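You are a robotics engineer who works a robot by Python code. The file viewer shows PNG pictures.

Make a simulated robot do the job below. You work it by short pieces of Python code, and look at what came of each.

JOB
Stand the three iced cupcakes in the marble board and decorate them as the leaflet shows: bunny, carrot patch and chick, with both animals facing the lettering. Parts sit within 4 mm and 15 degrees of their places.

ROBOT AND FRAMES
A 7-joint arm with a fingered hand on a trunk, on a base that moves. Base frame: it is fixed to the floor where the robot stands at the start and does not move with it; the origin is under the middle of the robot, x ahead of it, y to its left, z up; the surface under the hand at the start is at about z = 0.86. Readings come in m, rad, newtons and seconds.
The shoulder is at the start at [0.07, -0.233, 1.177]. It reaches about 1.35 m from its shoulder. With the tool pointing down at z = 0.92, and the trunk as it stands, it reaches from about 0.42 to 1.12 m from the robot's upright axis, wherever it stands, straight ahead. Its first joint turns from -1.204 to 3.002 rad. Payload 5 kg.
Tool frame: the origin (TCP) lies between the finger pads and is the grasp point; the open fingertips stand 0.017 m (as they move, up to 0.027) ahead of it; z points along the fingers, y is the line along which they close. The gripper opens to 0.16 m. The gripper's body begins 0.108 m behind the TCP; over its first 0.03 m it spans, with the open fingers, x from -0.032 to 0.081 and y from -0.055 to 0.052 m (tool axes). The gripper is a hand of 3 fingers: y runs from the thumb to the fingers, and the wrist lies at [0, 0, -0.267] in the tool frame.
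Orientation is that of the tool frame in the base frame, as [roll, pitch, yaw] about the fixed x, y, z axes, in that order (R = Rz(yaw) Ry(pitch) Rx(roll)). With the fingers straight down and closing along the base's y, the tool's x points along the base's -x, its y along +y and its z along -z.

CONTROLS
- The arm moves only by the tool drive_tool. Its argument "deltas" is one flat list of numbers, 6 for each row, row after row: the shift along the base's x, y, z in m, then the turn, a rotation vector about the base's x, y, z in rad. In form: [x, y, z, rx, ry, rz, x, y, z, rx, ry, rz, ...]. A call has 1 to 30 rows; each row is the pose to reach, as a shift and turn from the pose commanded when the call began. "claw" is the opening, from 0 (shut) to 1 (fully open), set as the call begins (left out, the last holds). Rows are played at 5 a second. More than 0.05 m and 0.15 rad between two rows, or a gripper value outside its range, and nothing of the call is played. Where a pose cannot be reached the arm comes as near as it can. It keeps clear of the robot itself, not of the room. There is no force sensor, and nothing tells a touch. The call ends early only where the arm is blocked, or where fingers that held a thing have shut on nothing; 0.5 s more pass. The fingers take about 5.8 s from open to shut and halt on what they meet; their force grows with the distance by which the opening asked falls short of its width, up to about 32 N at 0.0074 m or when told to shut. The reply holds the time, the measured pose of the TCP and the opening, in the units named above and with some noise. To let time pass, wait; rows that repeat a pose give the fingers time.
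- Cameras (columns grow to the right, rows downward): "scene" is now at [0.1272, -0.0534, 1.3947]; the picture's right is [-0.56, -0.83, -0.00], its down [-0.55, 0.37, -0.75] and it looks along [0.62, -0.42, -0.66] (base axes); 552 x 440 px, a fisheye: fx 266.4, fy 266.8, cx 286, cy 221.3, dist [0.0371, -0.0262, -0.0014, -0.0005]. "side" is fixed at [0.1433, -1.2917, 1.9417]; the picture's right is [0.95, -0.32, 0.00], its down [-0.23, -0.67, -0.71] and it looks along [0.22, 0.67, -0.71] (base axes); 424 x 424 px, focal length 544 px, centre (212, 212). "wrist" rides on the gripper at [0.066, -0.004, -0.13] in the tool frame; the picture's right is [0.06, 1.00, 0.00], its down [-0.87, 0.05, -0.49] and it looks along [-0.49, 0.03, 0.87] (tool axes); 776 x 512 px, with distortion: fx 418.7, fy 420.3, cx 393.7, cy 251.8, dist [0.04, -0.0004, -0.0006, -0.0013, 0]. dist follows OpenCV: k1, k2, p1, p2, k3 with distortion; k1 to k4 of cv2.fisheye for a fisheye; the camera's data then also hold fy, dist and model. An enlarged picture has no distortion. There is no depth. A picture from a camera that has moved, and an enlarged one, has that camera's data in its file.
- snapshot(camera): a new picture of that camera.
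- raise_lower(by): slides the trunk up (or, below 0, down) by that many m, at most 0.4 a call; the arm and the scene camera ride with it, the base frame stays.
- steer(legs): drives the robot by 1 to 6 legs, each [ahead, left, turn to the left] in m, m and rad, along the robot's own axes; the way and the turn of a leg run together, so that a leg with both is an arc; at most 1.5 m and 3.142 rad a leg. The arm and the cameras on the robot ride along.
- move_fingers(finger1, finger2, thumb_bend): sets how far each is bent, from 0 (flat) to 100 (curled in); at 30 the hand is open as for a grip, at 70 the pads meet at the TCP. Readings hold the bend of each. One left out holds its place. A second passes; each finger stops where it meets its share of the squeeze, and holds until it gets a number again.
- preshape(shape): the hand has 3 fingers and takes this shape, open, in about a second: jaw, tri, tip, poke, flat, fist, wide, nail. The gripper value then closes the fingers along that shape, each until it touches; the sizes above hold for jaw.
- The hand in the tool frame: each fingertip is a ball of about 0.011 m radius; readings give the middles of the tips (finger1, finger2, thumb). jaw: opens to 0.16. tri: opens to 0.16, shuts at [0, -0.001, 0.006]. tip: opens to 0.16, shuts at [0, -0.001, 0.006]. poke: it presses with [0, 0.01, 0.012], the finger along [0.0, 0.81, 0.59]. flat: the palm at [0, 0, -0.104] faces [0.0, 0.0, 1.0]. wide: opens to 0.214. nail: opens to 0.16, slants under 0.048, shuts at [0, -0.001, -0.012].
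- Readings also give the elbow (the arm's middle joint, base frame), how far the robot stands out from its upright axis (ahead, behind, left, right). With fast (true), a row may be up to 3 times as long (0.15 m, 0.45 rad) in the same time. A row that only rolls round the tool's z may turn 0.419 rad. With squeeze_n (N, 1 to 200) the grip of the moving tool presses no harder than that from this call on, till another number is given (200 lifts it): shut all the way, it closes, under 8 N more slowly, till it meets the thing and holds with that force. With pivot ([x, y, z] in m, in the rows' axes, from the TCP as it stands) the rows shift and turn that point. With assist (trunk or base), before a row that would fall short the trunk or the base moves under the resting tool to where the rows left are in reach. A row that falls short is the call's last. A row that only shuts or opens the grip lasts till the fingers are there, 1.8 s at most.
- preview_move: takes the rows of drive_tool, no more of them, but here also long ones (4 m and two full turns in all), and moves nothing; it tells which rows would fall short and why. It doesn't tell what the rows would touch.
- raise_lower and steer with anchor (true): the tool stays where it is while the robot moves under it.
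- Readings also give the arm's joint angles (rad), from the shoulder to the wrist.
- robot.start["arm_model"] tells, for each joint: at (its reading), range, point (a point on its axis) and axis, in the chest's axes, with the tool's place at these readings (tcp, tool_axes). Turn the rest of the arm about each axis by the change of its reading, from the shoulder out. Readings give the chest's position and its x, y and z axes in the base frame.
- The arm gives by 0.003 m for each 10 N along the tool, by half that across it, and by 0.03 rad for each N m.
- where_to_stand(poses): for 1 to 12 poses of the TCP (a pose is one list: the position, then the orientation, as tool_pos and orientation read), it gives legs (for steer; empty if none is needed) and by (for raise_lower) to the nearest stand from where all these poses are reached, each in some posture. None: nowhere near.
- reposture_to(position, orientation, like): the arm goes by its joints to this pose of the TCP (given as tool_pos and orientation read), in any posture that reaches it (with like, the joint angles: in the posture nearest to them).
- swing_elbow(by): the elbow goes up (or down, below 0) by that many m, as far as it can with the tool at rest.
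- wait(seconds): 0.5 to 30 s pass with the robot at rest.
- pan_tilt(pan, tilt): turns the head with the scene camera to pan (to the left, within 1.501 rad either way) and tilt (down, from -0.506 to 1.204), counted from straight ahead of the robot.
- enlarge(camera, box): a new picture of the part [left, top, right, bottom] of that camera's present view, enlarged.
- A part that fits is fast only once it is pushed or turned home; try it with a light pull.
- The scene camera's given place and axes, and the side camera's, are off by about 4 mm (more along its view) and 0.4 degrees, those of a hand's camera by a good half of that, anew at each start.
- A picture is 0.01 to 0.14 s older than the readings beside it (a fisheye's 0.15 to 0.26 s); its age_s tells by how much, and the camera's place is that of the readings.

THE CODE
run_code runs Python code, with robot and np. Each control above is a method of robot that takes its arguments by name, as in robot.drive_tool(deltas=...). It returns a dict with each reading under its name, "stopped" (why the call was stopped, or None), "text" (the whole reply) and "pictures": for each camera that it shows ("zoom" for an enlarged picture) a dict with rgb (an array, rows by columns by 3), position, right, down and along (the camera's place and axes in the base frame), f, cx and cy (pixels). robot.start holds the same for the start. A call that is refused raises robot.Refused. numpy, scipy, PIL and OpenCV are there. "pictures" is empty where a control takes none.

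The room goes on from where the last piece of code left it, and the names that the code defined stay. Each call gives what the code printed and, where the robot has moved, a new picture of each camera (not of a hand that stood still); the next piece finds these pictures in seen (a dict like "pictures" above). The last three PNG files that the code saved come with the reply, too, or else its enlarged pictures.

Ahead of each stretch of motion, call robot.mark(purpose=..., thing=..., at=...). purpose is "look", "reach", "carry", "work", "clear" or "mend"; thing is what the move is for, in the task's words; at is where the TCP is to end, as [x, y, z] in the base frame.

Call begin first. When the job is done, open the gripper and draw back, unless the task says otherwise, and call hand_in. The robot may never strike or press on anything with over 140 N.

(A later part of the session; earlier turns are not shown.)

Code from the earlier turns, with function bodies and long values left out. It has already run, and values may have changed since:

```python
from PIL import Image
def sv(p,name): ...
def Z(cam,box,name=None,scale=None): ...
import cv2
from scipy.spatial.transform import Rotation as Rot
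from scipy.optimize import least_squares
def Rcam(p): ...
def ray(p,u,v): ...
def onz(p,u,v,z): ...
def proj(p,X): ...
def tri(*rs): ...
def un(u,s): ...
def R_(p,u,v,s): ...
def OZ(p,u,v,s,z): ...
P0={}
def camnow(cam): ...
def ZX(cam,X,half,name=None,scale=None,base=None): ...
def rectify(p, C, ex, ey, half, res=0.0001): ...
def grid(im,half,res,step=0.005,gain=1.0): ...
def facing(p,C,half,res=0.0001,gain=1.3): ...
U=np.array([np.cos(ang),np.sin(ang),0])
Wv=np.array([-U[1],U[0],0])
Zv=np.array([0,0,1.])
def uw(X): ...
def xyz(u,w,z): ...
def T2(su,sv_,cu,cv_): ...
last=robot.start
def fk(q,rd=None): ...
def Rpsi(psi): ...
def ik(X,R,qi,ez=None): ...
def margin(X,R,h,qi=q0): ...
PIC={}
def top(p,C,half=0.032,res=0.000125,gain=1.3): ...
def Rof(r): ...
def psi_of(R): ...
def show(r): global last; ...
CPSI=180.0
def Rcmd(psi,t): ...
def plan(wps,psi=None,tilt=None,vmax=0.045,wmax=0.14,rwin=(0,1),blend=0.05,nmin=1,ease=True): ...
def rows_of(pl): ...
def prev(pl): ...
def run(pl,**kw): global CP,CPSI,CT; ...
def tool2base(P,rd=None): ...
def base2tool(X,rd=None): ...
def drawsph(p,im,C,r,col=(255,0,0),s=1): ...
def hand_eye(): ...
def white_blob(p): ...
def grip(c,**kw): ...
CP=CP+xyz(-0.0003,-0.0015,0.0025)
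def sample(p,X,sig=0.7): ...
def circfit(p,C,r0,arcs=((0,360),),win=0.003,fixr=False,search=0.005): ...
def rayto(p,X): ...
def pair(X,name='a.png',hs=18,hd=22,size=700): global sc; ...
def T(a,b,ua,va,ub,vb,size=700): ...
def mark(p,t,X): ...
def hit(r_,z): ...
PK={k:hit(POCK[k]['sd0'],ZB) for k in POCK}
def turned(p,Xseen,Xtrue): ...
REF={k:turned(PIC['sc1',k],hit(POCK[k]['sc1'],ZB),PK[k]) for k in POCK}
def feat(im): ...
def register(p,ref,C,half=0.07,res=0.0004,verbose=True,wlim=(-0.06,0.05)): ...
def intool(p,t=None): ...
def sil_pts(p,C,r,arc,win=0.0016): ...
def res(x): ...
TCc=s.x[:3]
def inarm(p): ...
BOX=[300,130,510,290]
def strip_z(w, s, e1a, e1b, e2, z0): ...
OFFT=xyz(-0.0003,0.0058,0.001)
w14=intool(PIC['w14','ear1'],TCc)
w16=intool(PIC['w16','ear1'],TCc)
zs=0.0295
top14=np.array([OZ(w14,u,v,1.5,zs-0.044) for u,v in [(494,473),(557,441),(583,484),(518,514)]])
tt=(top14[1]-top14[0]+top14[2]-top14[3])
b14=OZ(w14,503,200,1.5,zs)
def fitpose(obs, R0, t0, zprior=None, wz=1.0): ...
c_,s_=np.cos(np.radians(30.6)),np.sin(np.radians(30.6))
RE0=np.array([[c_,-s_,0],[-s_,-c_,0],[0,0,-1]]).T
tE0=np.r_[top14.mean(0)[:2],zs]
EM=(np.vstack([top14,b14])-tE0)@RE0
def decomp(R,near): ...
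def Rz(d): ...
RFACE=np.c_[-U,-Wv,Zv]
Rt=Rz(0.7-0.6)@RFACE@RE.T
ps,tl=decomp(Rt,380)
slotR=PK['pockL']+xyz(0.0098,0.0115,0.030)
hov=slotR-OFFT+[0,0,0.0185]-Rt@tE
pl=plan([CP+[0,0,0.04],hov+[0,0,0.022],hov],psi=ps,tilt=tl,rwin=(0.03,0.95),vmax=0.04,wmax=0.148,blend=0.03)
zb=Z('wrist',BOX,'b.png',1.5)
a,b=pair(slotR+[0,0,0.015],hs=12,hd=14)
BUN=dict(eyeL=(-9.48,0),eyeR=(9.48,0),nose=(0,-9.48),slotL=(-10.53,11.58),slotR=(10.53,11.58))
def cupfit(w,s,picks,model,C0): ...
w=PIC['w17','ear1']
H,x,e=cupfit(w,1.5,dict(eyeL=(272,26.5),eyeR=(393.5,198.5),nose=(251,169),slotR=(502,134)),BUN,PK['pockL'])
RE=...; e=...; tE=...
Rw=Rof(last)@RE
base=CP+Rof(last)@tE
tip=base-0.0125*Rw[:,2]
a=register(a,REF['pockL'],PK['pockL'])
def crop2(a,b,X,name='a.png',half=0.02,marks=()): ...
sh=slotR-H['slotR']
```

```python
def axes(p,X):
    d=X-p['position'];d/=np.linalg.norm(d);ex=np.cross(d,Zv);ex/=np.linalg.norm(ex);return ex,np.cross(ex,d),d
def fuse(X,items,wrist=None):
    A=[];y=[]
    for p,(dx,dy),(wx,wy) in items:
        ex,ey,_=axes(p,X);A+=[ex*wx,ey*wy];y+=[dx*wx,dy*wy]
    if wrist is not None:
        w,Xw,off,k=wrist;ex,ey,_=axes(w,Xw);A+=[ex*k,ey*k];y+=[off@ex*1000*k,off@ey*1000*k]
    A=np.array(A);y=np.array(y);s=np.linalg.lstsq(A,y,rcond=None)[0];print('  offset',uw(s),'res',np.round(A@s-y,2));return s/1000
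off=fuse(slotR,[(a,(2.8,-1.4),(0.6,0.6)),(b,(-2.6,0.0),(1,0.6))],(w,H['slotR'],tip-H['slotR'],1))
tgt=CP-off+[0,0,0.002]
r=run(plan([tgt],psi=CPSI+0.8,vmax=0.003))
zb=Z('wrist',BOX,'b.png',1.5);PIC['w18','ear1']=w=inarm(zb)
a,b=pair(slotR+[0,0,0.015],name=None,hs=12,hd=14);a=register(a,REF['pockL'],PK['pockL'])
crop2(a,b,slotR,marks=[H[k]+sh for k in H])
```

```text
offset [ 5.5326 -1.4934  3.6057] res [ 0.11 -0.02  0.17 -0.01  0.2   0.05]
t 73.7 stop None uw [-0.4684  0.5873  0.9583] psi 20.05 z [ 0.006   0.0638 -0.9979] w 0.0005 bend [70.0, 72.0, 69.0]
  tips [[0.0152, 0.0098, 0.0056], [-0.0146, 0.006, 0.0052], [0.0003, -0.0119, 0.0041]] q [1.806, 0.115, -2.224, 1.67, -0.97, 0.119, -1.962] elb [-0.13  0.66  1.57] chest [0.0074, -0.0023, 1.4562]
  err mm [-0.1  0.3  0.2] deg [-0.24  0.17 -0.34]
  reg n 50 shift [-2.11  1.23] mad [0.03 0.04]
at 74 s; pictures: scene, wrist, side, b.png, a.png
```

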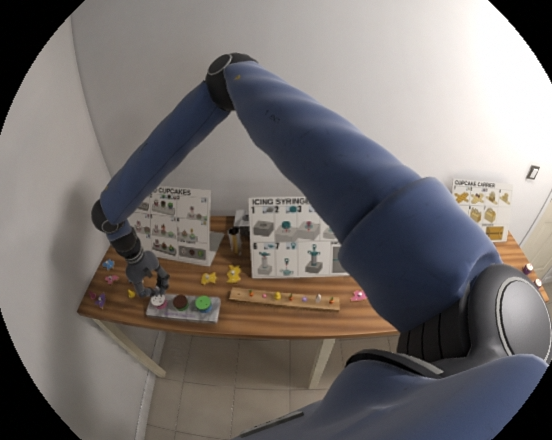

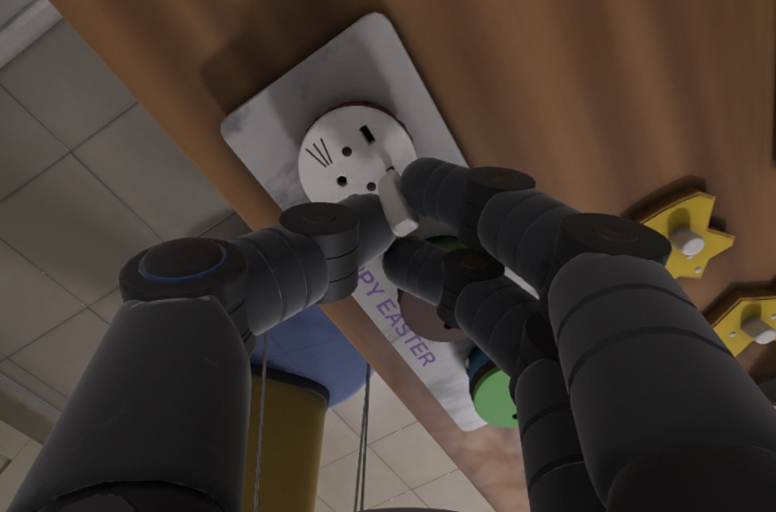

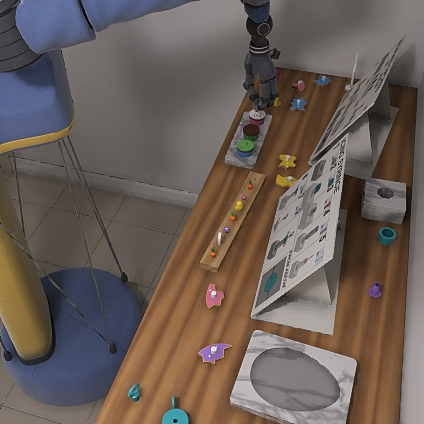

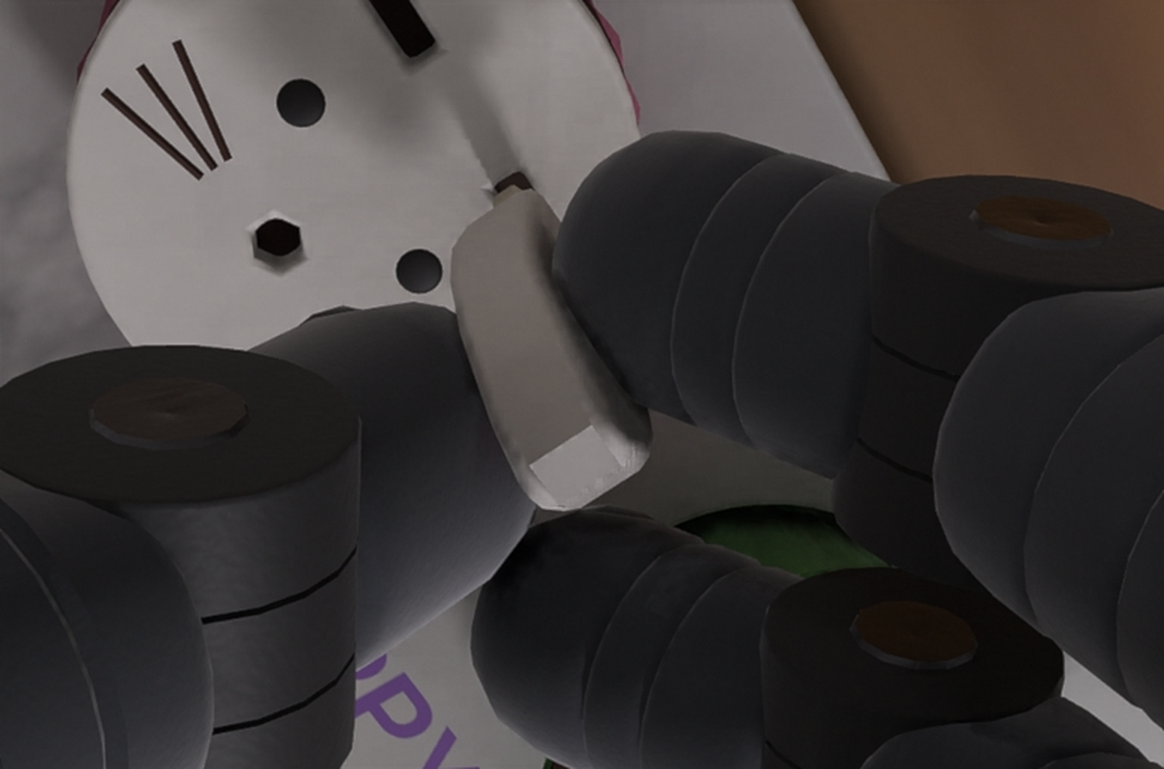

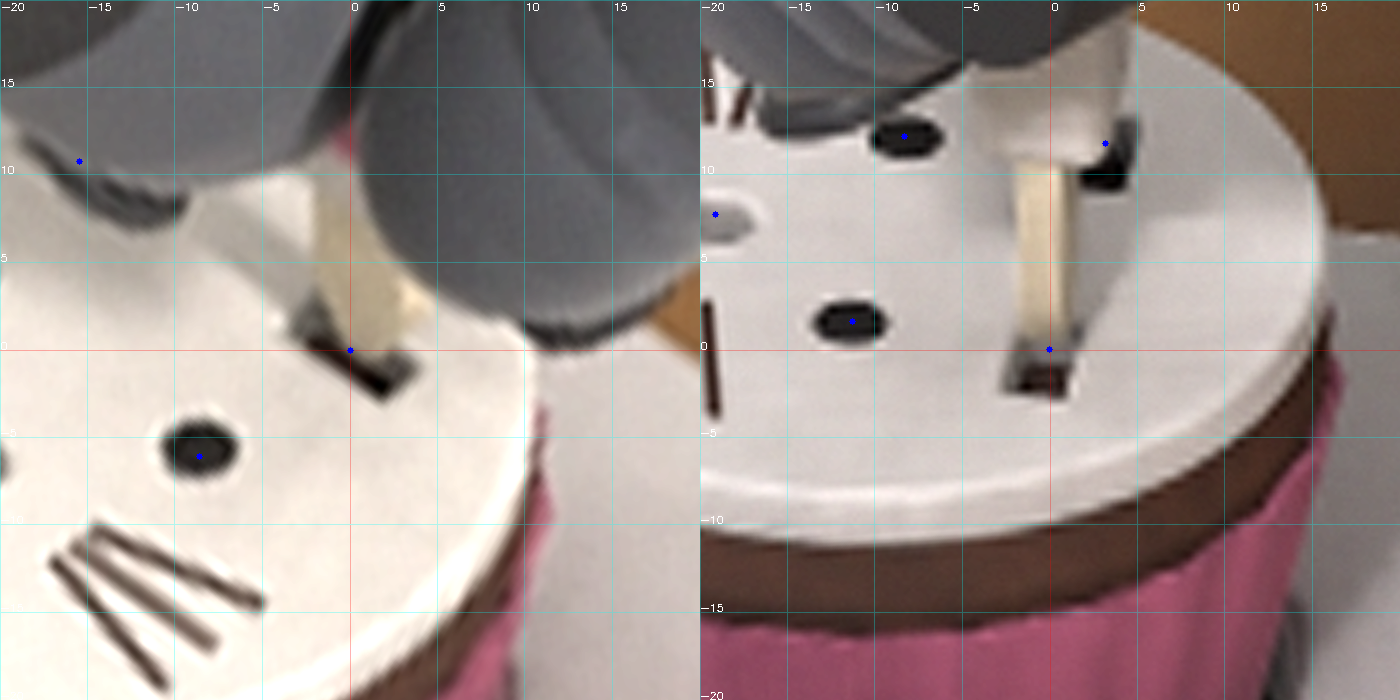

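```python
r=run(plan([CP+xyz(-0.0004,0,-0.002),CP+xyz(-0.0004,0,-0.0145)],vmax=0.004,blend=0.001))
def look(X,k,half=0.02,marks=(),wname='b.png'):
    global a,b,zb,w
    zb=Z('wrist',BOX,wname,1.5);w=inarm(zb)
    a,b=pair(X+[0,0,0.01],name=None,hs=12,hd=14)
    if k: a=register(a,REF[k],PK[k])
    crop2(a,b,X,half=half,marks=marks)
look(slotR,'pockL',0.03,[H[k]+sh for k in H])
```

```text
t 75.2 stop None uw [-0.4684  0.5873  0.9447] psi 20.05 z [ 0.006   0.0638 -0.9979] w 0.0005 bend [70.0, 72.0, 69.0]
  tips [[0.0152, 0.0098, 0.0056], [-0.0146, 0.006, 0.0052], [0.0003, -0.0119, 0.0041]] q [1.787, 0.11, -2.232, 1.66, -0.963, 0.106, -1.967] elb [-0.14  0.66  1.56] chest [0.0072, -0.0025, 1.4562]
  err mm [0.3 0.3 1.1] deg [-0.24  0.17 -0.34]
  reg n 49 shift [-2.04  1.14] mad [0.04 0.03]
at 75 s; pictures: scene, wrist, side, b.png, a.png
```

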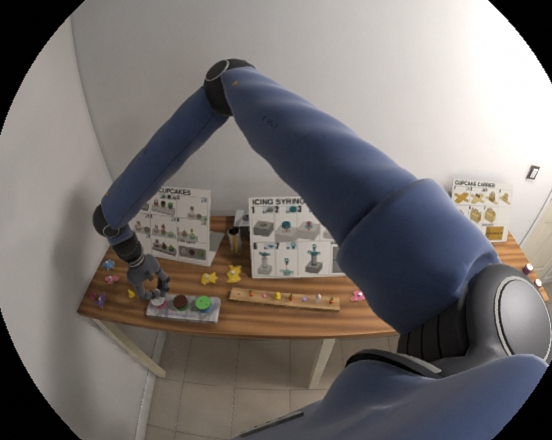

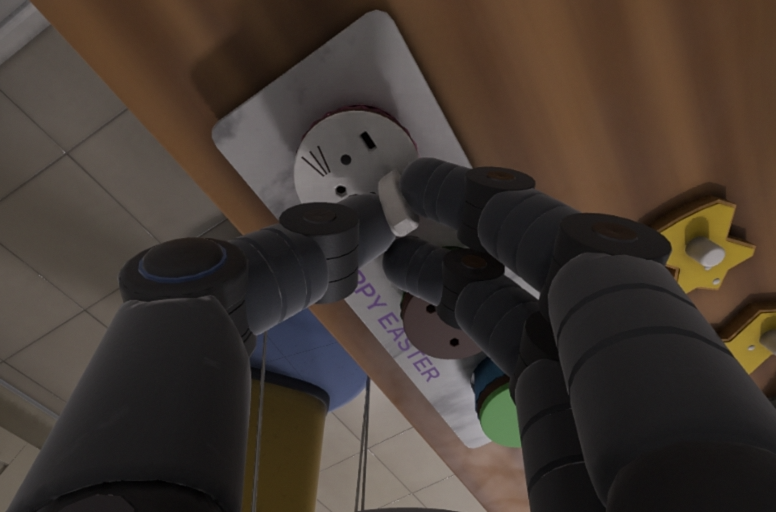

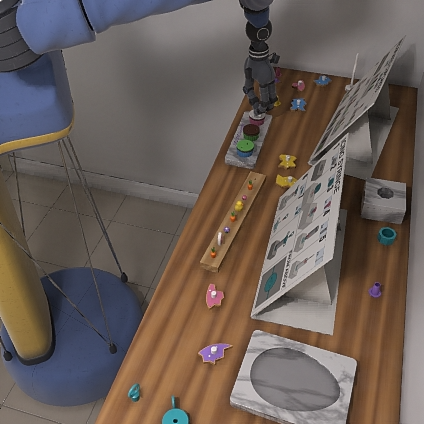

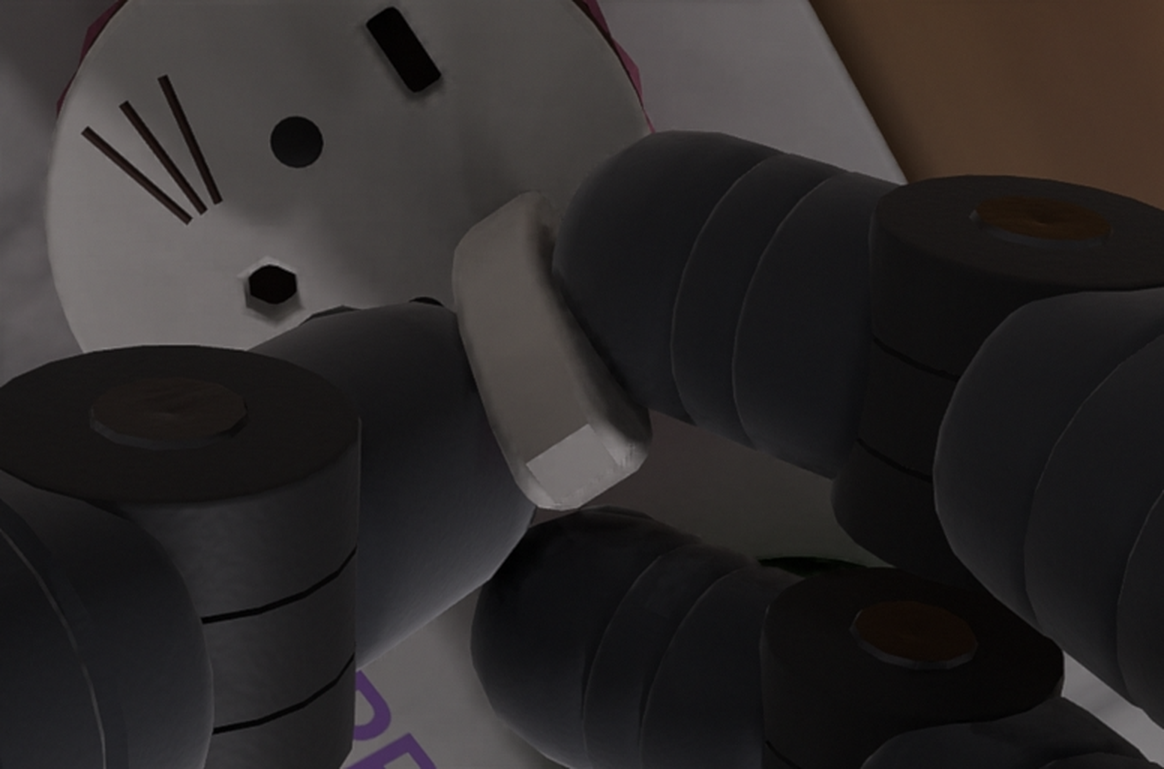

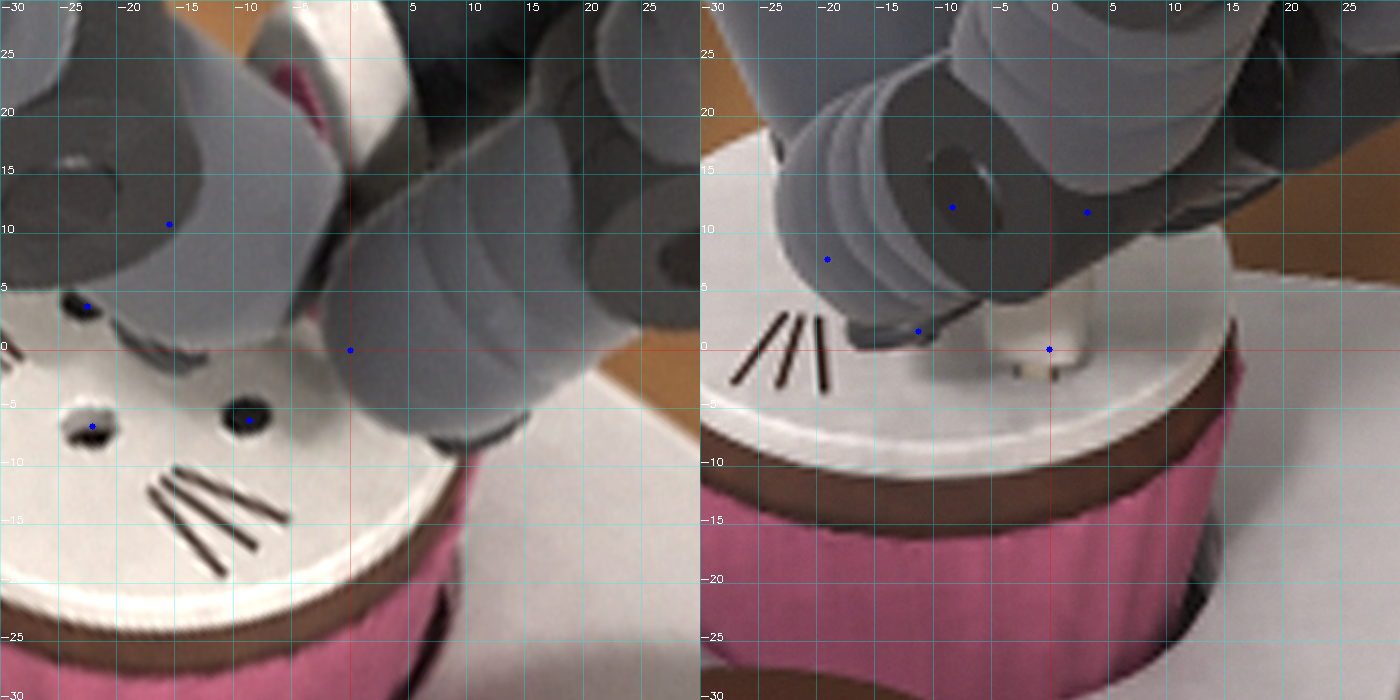

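```python
mark('work','first bunny ear',CP-[0,0,0.003])
r=run(plan([CP+xyz(0,0.0002,-0.003)],vmax=0.002))
look(slotR,'pockL',0.03,[H[k]+sh for k in H])
```

```text
t 76.1 stop None uw [-0.4685  0.5881  0.942 ] psi 20.05 z [ 0.0043  0.065  -0.9979] w 0.0005 bend [70.0, 72.0, 69.0]
  tips [[0.0152, 0.0098, 0.0056], [-0.0146, 0.006, 0.0052], [0.0005, -0.0101, 0.0033]] q [1.784, 0.108, -2.232, 1.656, -0.962, 0.103, -1.967] elb [-0.14  0.66  1.55] chest [0.0072, -0.002, 1.4576]
  err mm [0.3 0.9 1.4] deg [-0.18  0.27 -0.34]
  reg n 48 shift [-1.9   1.28] mad [0.05 0.03]
at 76 s; pictures: scene, wrist, side, b.png, a.png
```

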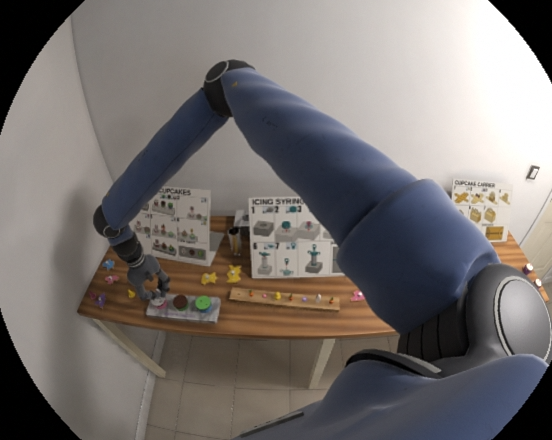

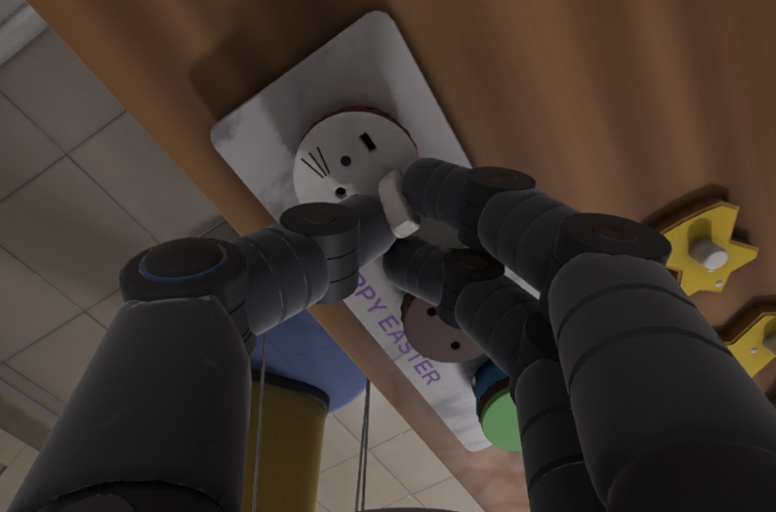

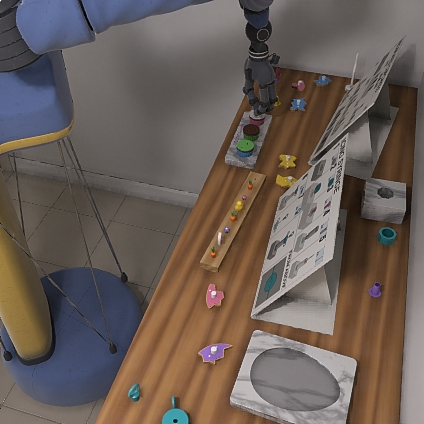

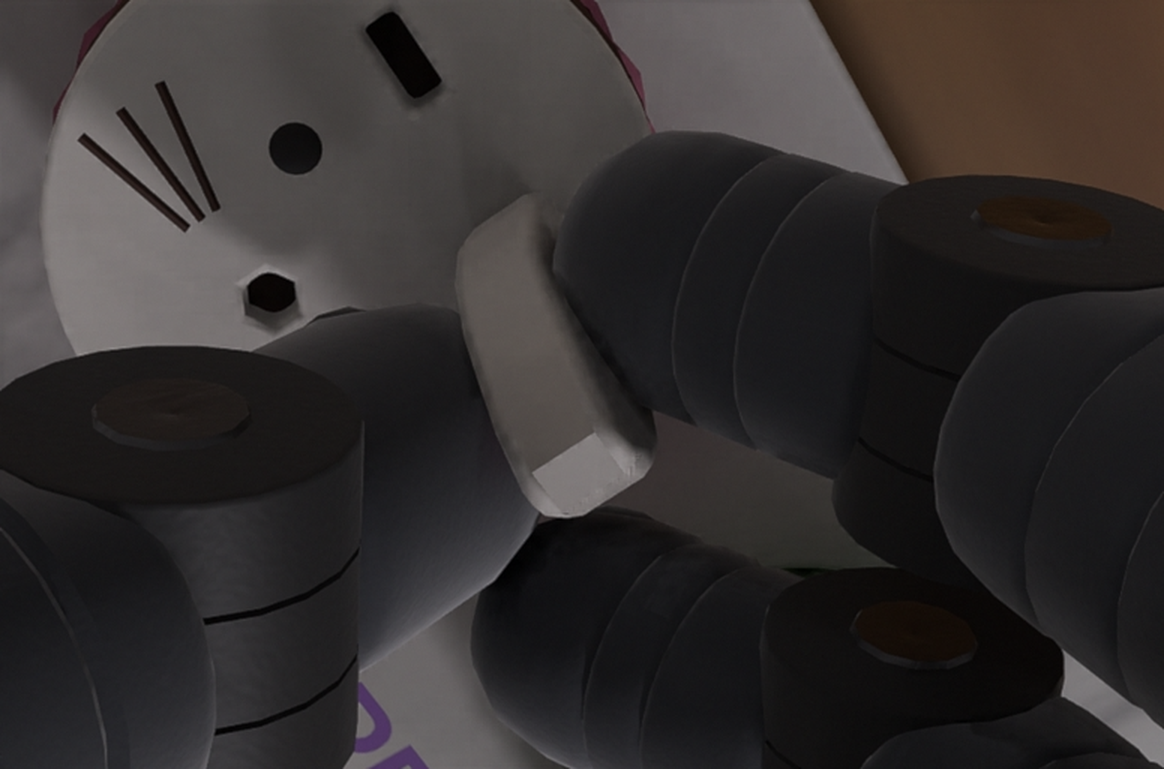

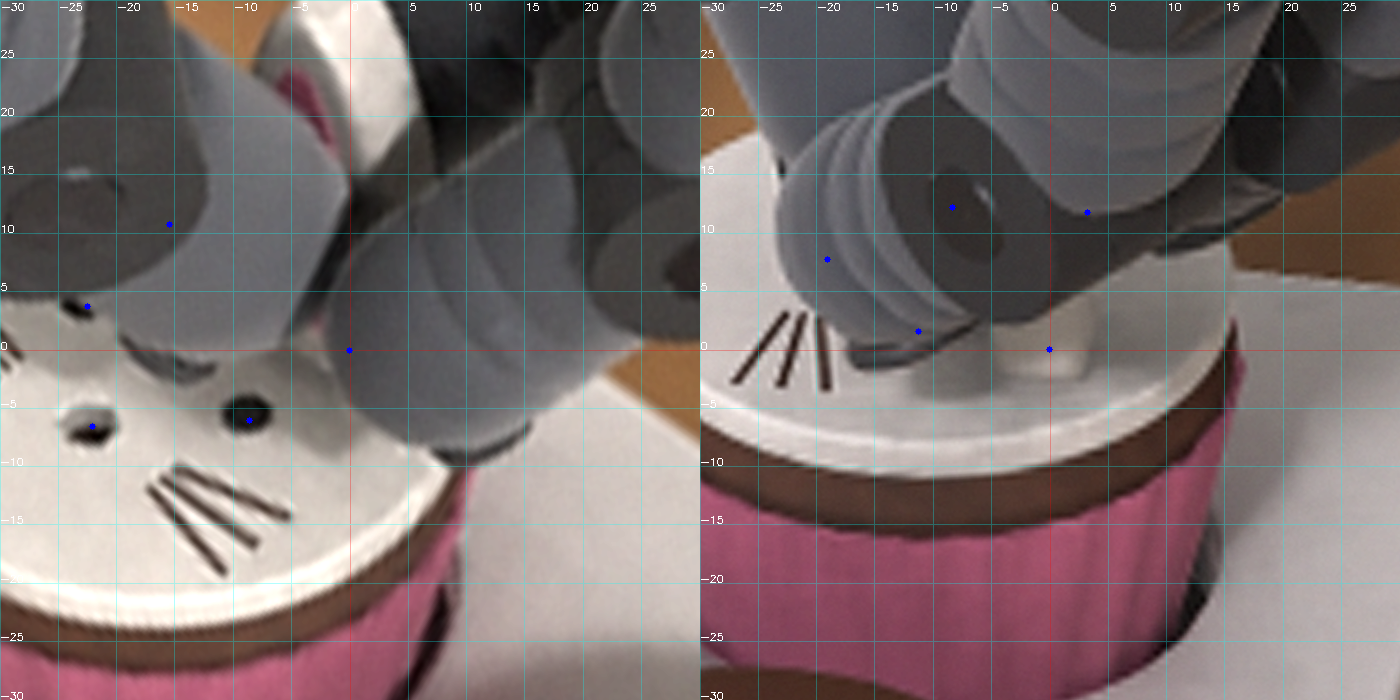

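```python
mark('clear','first bunny ear',CP+[0,0,0.045])
r=grip(0.085)
REn=RE0@Rot.from_rotvec(np.radians([3.2,0,4.5])).as_matrix()
Rt=Rz(-6.3)@RFACE@REn.T;ps,tl=decomp(Rt,375)
E2b=P0['ear2top']-[0,0,0.044]-xyz(0.0045,0.004,0.0005)
tEn=np.array([0.0084,-0.001,0.005])
g2=E2b+[0,0,0.031]-Rt@tEn-0.0012*U
mark('reach','second bunny ear',g2)
pl=plan([CP+[0,0,0.065],g2+[0,0,0.075],g2+[0,0,0.03]],psi=ps,tilt=tl,rwin=(0.12,0.9),vmax=0.045,blend=0.025);prev(pl)
r=run(pl)
zb=Z('wrist',[270,100,540,310],'b.png',1.5);w=inarm(zb)
a,b=pair(PK['pockL']+[0,0,0.04],hs=12,hd=16)
a2,b2=pair(P0['ear2top'],name='c.png',hs=12,hd=22)
```

```text
t 77.2 stop None uw [-0.4687  0.587   0.9419] psi 20.05 z [ 0.006   0.0638 -0.9979] w 0.0141 bend [67.0, 67.0, 66.0]
  tips [[0.0152, 0.0171, 0.0057], [-0.0152, 0.0156, 0.0057], [-0.0004, -0.0176, 0.0035]] q [1.782, 0.108, -2.234, 1.656, -0.96, 0.103, -1.969] elb [-0.14  0.66  1.55] chest [0.0077, -0.0019, 1.4575]
  err mm [ 0.1 -0.2  1.3] deg [-0.24  0.17 -0.34]
18 rows; every row is in reach
fingertips at the last pose, as now bent (base frame): [[0.472, -0.421, 0.948], [0.443, -0.427, 0.947], [0.449, -0.391, 0.948]]
t 81.9 stop None uw [0.0768 0.6043 0.9531] psi 13.92 z [ 0.0109  0.0577 -0.9983] w 0.0141 bend [67.0, 67.0, 66.0]
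  tips [[0.0152, 0.0171, 0.0057], [-0.0145, 0.0175, 0.0058], [-0.0004, -0.0176, 0.0035]] q [1.742, 1.227, -2.215, 2.382, -1.206, -0.361, -2.299] elb [0.45 0.67 1.48] chest [0.0036, -0.0092, 1.4615]
  err mm [-0.2 -0.8  1.1] deg [ 0.15 -0.15 -0.02]
at 82 s; pictures: scene, wrist, side, b.png, a.png, c.png
```

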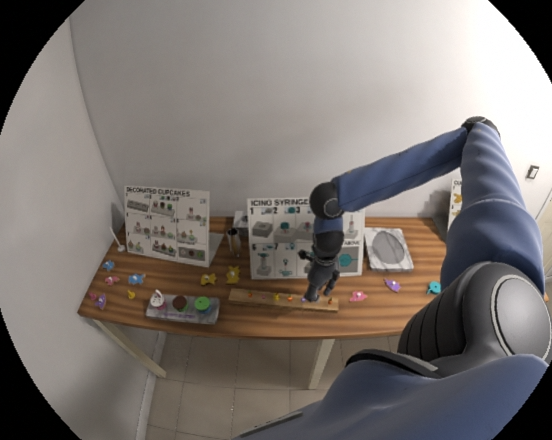

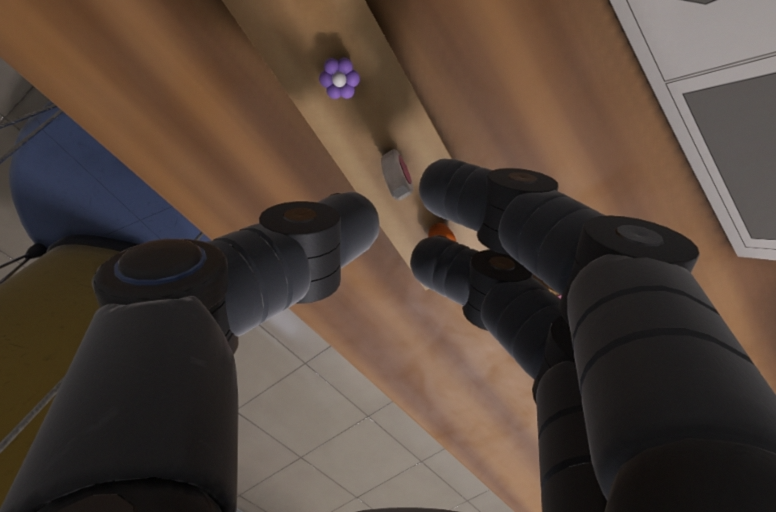

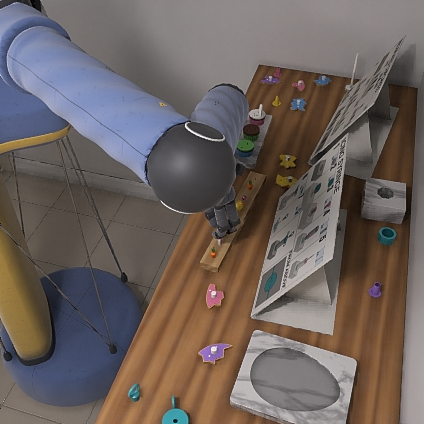

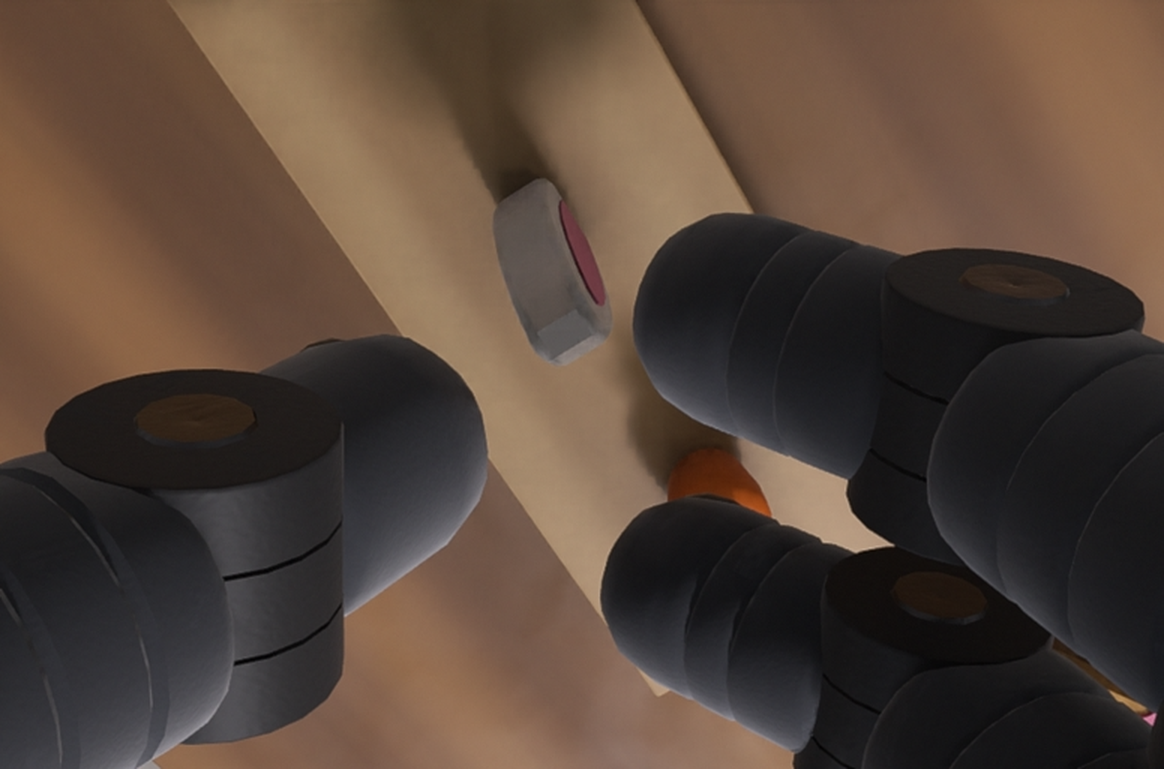

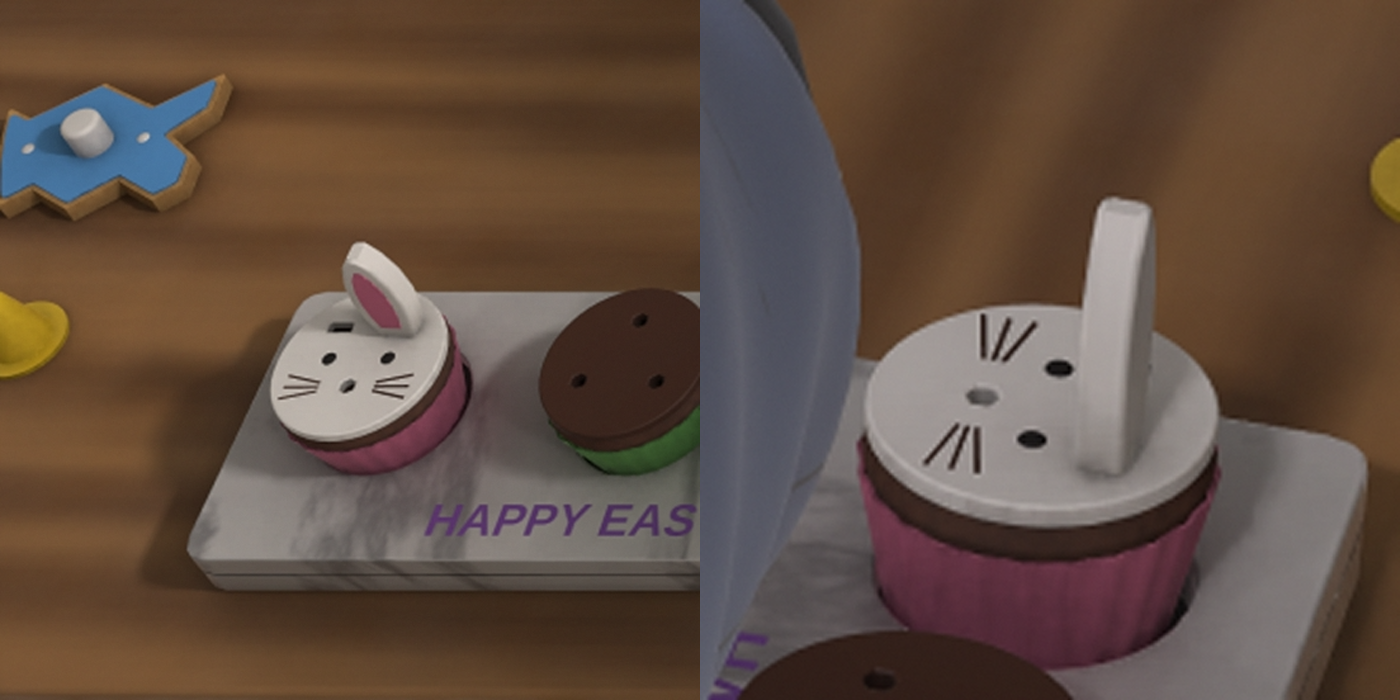

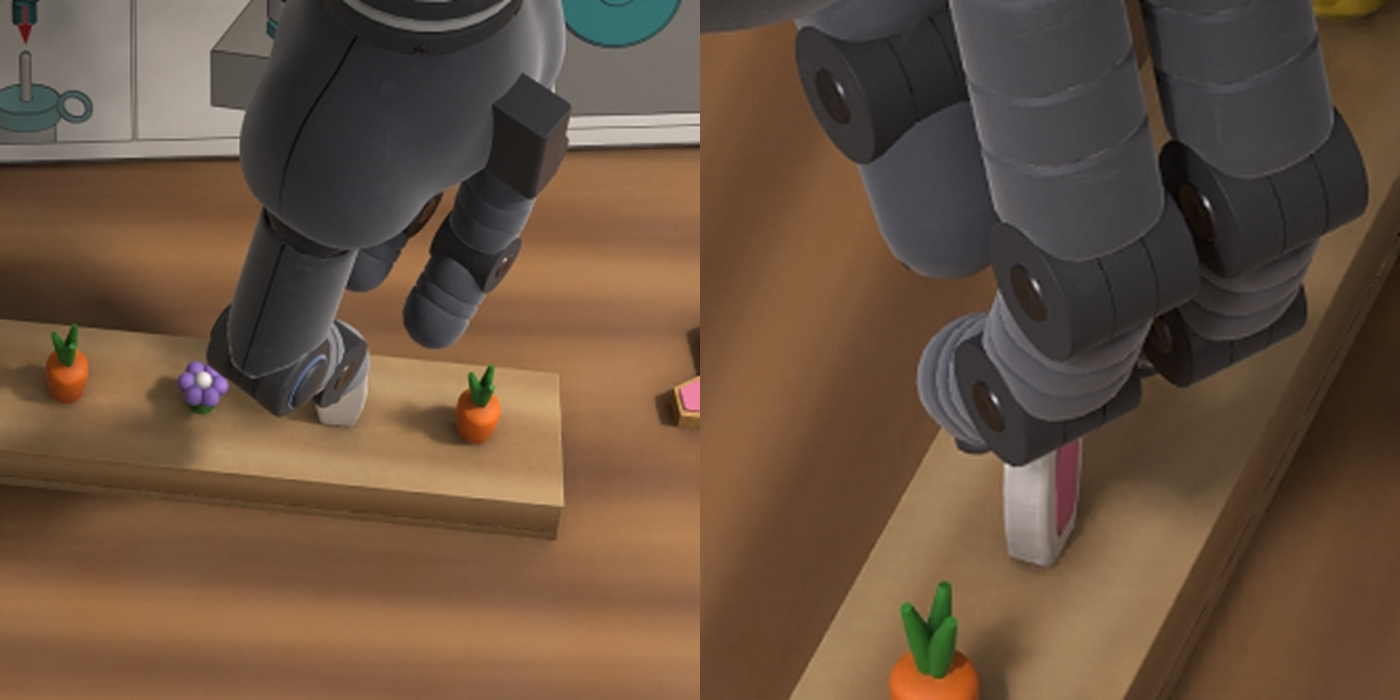

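```python
BUN={k:(v[0]*0.984,v[1]*0.984) for k,v in BUN.items()}
z2=strip_z(w,1.5,(167,0),(590,600),(750,208),0.885);z2b=strip_z(w,1.5,(167,0),(590,600),(637,0),0.885);print(z2,z2b)
z2=(z2+z2b)/2
Et=OZ(w,565,334,1.5,z2+0.044);Eb=OZ(w,519,190,1.5,z2)+0.0049*Rz(-6.3)@U;print(uw(Et),uw(Eb),uw(E2b))
G=Eb+(Et-Eb)*31/44
g2=G-Rof(last)@tEn-0.001*U;print(uw(g2-CP))
r=run(plan([np.r_[g2[:2],CP[2]-0.006],g2],vmax=0.01,blend=0.004))
zb=Z('wrist',BOX,'b.png',1.5);w=inarm(zb);PIC['w20','ear2']=w
a2,b2=pair(P0['ear2top']-[0,0,0.015],name='c.png',hs=12,hd=22)
```

```text
0.8842431797063514 0.8859770263692649
[0.0727 0.6117 0.9291] [0.0723 0.6112 0.8851] [0.0713 0.6102 0.8862]
[ 0.0015  0.0013 -0.0311]
t 83.7 stop None uw [0.0771 0.6066 0.9211] psi 13.92 z [ 0.0124  0.0564 -0.9983] w 0.0141 bend [67.0, 67.0, 66.0]
  tips [[0.0152, 0.0171, 0.0057], [-0.0145, 0.0175, 0.0058], [-0.0004, -0.0176, 0.0035]] q [1.632, 1.227, -2.161, 2.34, -1.178, -0.405, -2.34] elb [0.45 0.66 1.45] chest [0.0042, -0.0079, 1.4609]
  err mm [-1.4  0.1  0.2] deg [ 0.07 -0.24 -0.02]
at 84 s; pictures: scene, wrist, side, b.png, c.png
```

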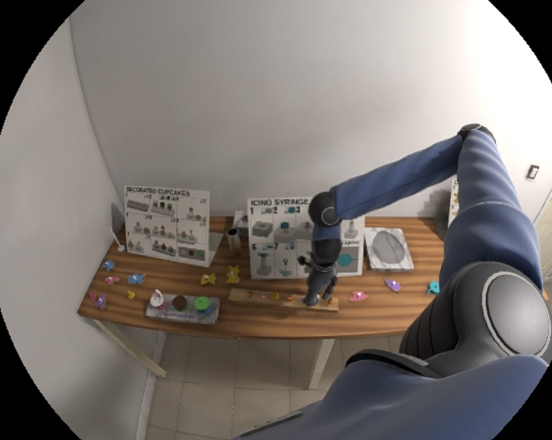

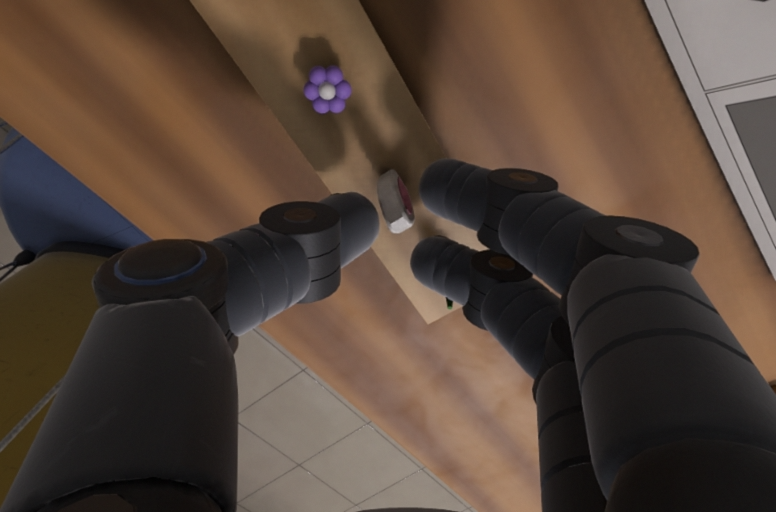

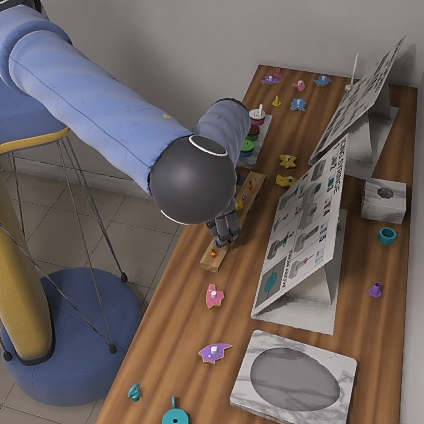

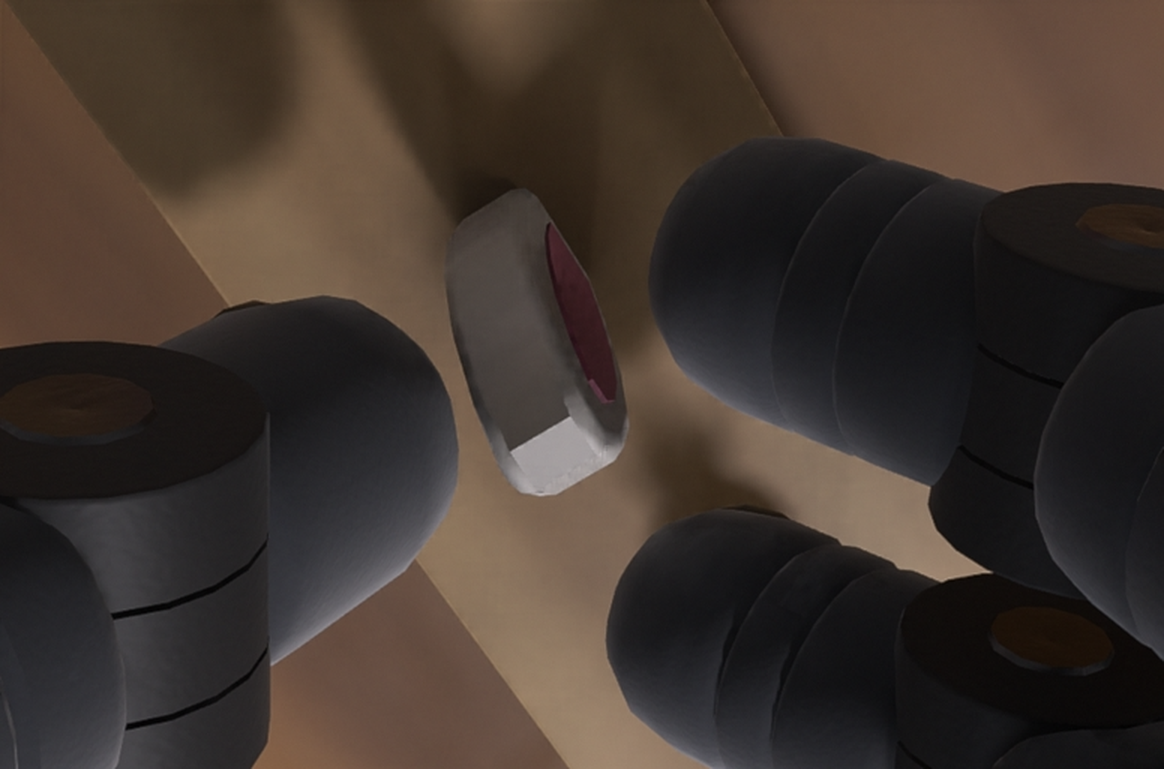

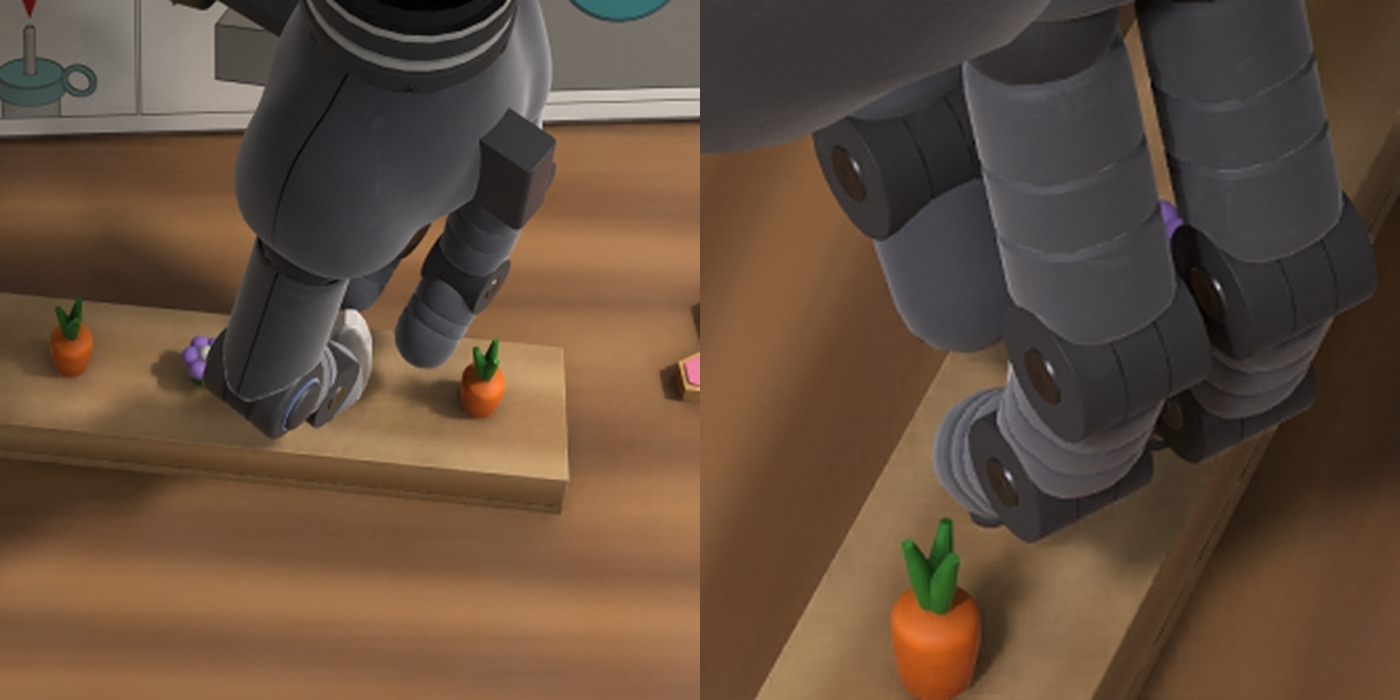

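```python
z3=strip_z(w,1.5,(4,0),(570,768),(778,130),0.885);print(z3)
Et=OZ(w,554,454,1.5,z2+0.044);Eb=OZ(w,490,206,1.5,z2)+0.0049*Rz(-6.3)@U
G=Eb+(Et-Eb)*31/44;gt=Rof(last).T@(G-CP);print(gt,uw(Et-Eb))
zs2=(Rof(last).T@(Eb-CP))[2]
if abs(gt[0]-0.008)<0.0018 and abs(gt[1]+0.0008)<0.0015:
    r=grip(0,squeeze_n=6)
    slotL=PK['pockL']+xyz(-0.0112,0.0111,0.030)
    mark('carry','second bunny ear',slotL-OFFT+[0,0,0.036]-Rpsi(200)@np.array([0.0085,0,0]))
    r=run(plan([CP+[0,0,0.03]],vmax=0.009))
    zb=Z('wrist',BOX,'b.png',1.5);w=inarm(zb);PIC['w21','ear2']=w
    a2,b2=pair(P0['ear2top'],name='c.png',hs=12,hd=22)
```

```text
0.8843782477235819
[ 0.0068 -0.0007  0.005 ] [-0.0001  0.0004  0.044 ]
t 85.7 stop None uw [0.0789 0.6057 0.9212] psi 13.92 z [ 0.0109  0.0577 -0.9983] w 0.0008 bend [70.0, 72.0, 70.0]
  tips [[0.0149, 0.0109, 0.0067], [-0.0151, 0.0049, 0.0039], [-0.0001, -0.0112, 0.0041]] q [1.634, 1.23, -2.161, 2.344, -1.178, -0.407, -2.342] elb [0.45 0.66 1.45] chest [0.0042, -0.008, 1.4609]
  err mm [ 0.5 -0.8  0.3] deg [ 0.15 -0.15 -0.02]
t 87.2 stop None uw [0.0798 0.608  0.9513] psi 13.98 z [ 0.0102  0.057  -0.9983] w 0.0007 bend [70.0, 72.0, 70.0]
  tips [[0.0149, 0.0109, 0.0067], [-0.0151, 0.0049, 0.0039], [-0.0001, -0.0112, 0.0041]] q [1.677, 1.25, -2.128, 2.379, -1.241, -0.36, -2.313] elb [0.47 0.66 1.46] chest [0.0042, -0.0079, 1.4609]
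  err mm [1.3 1.5 0.4] deg [ 0.1  -0.11  0.04]
at 87 s; pictures: scene, wrist, side, b.png, c.png
```

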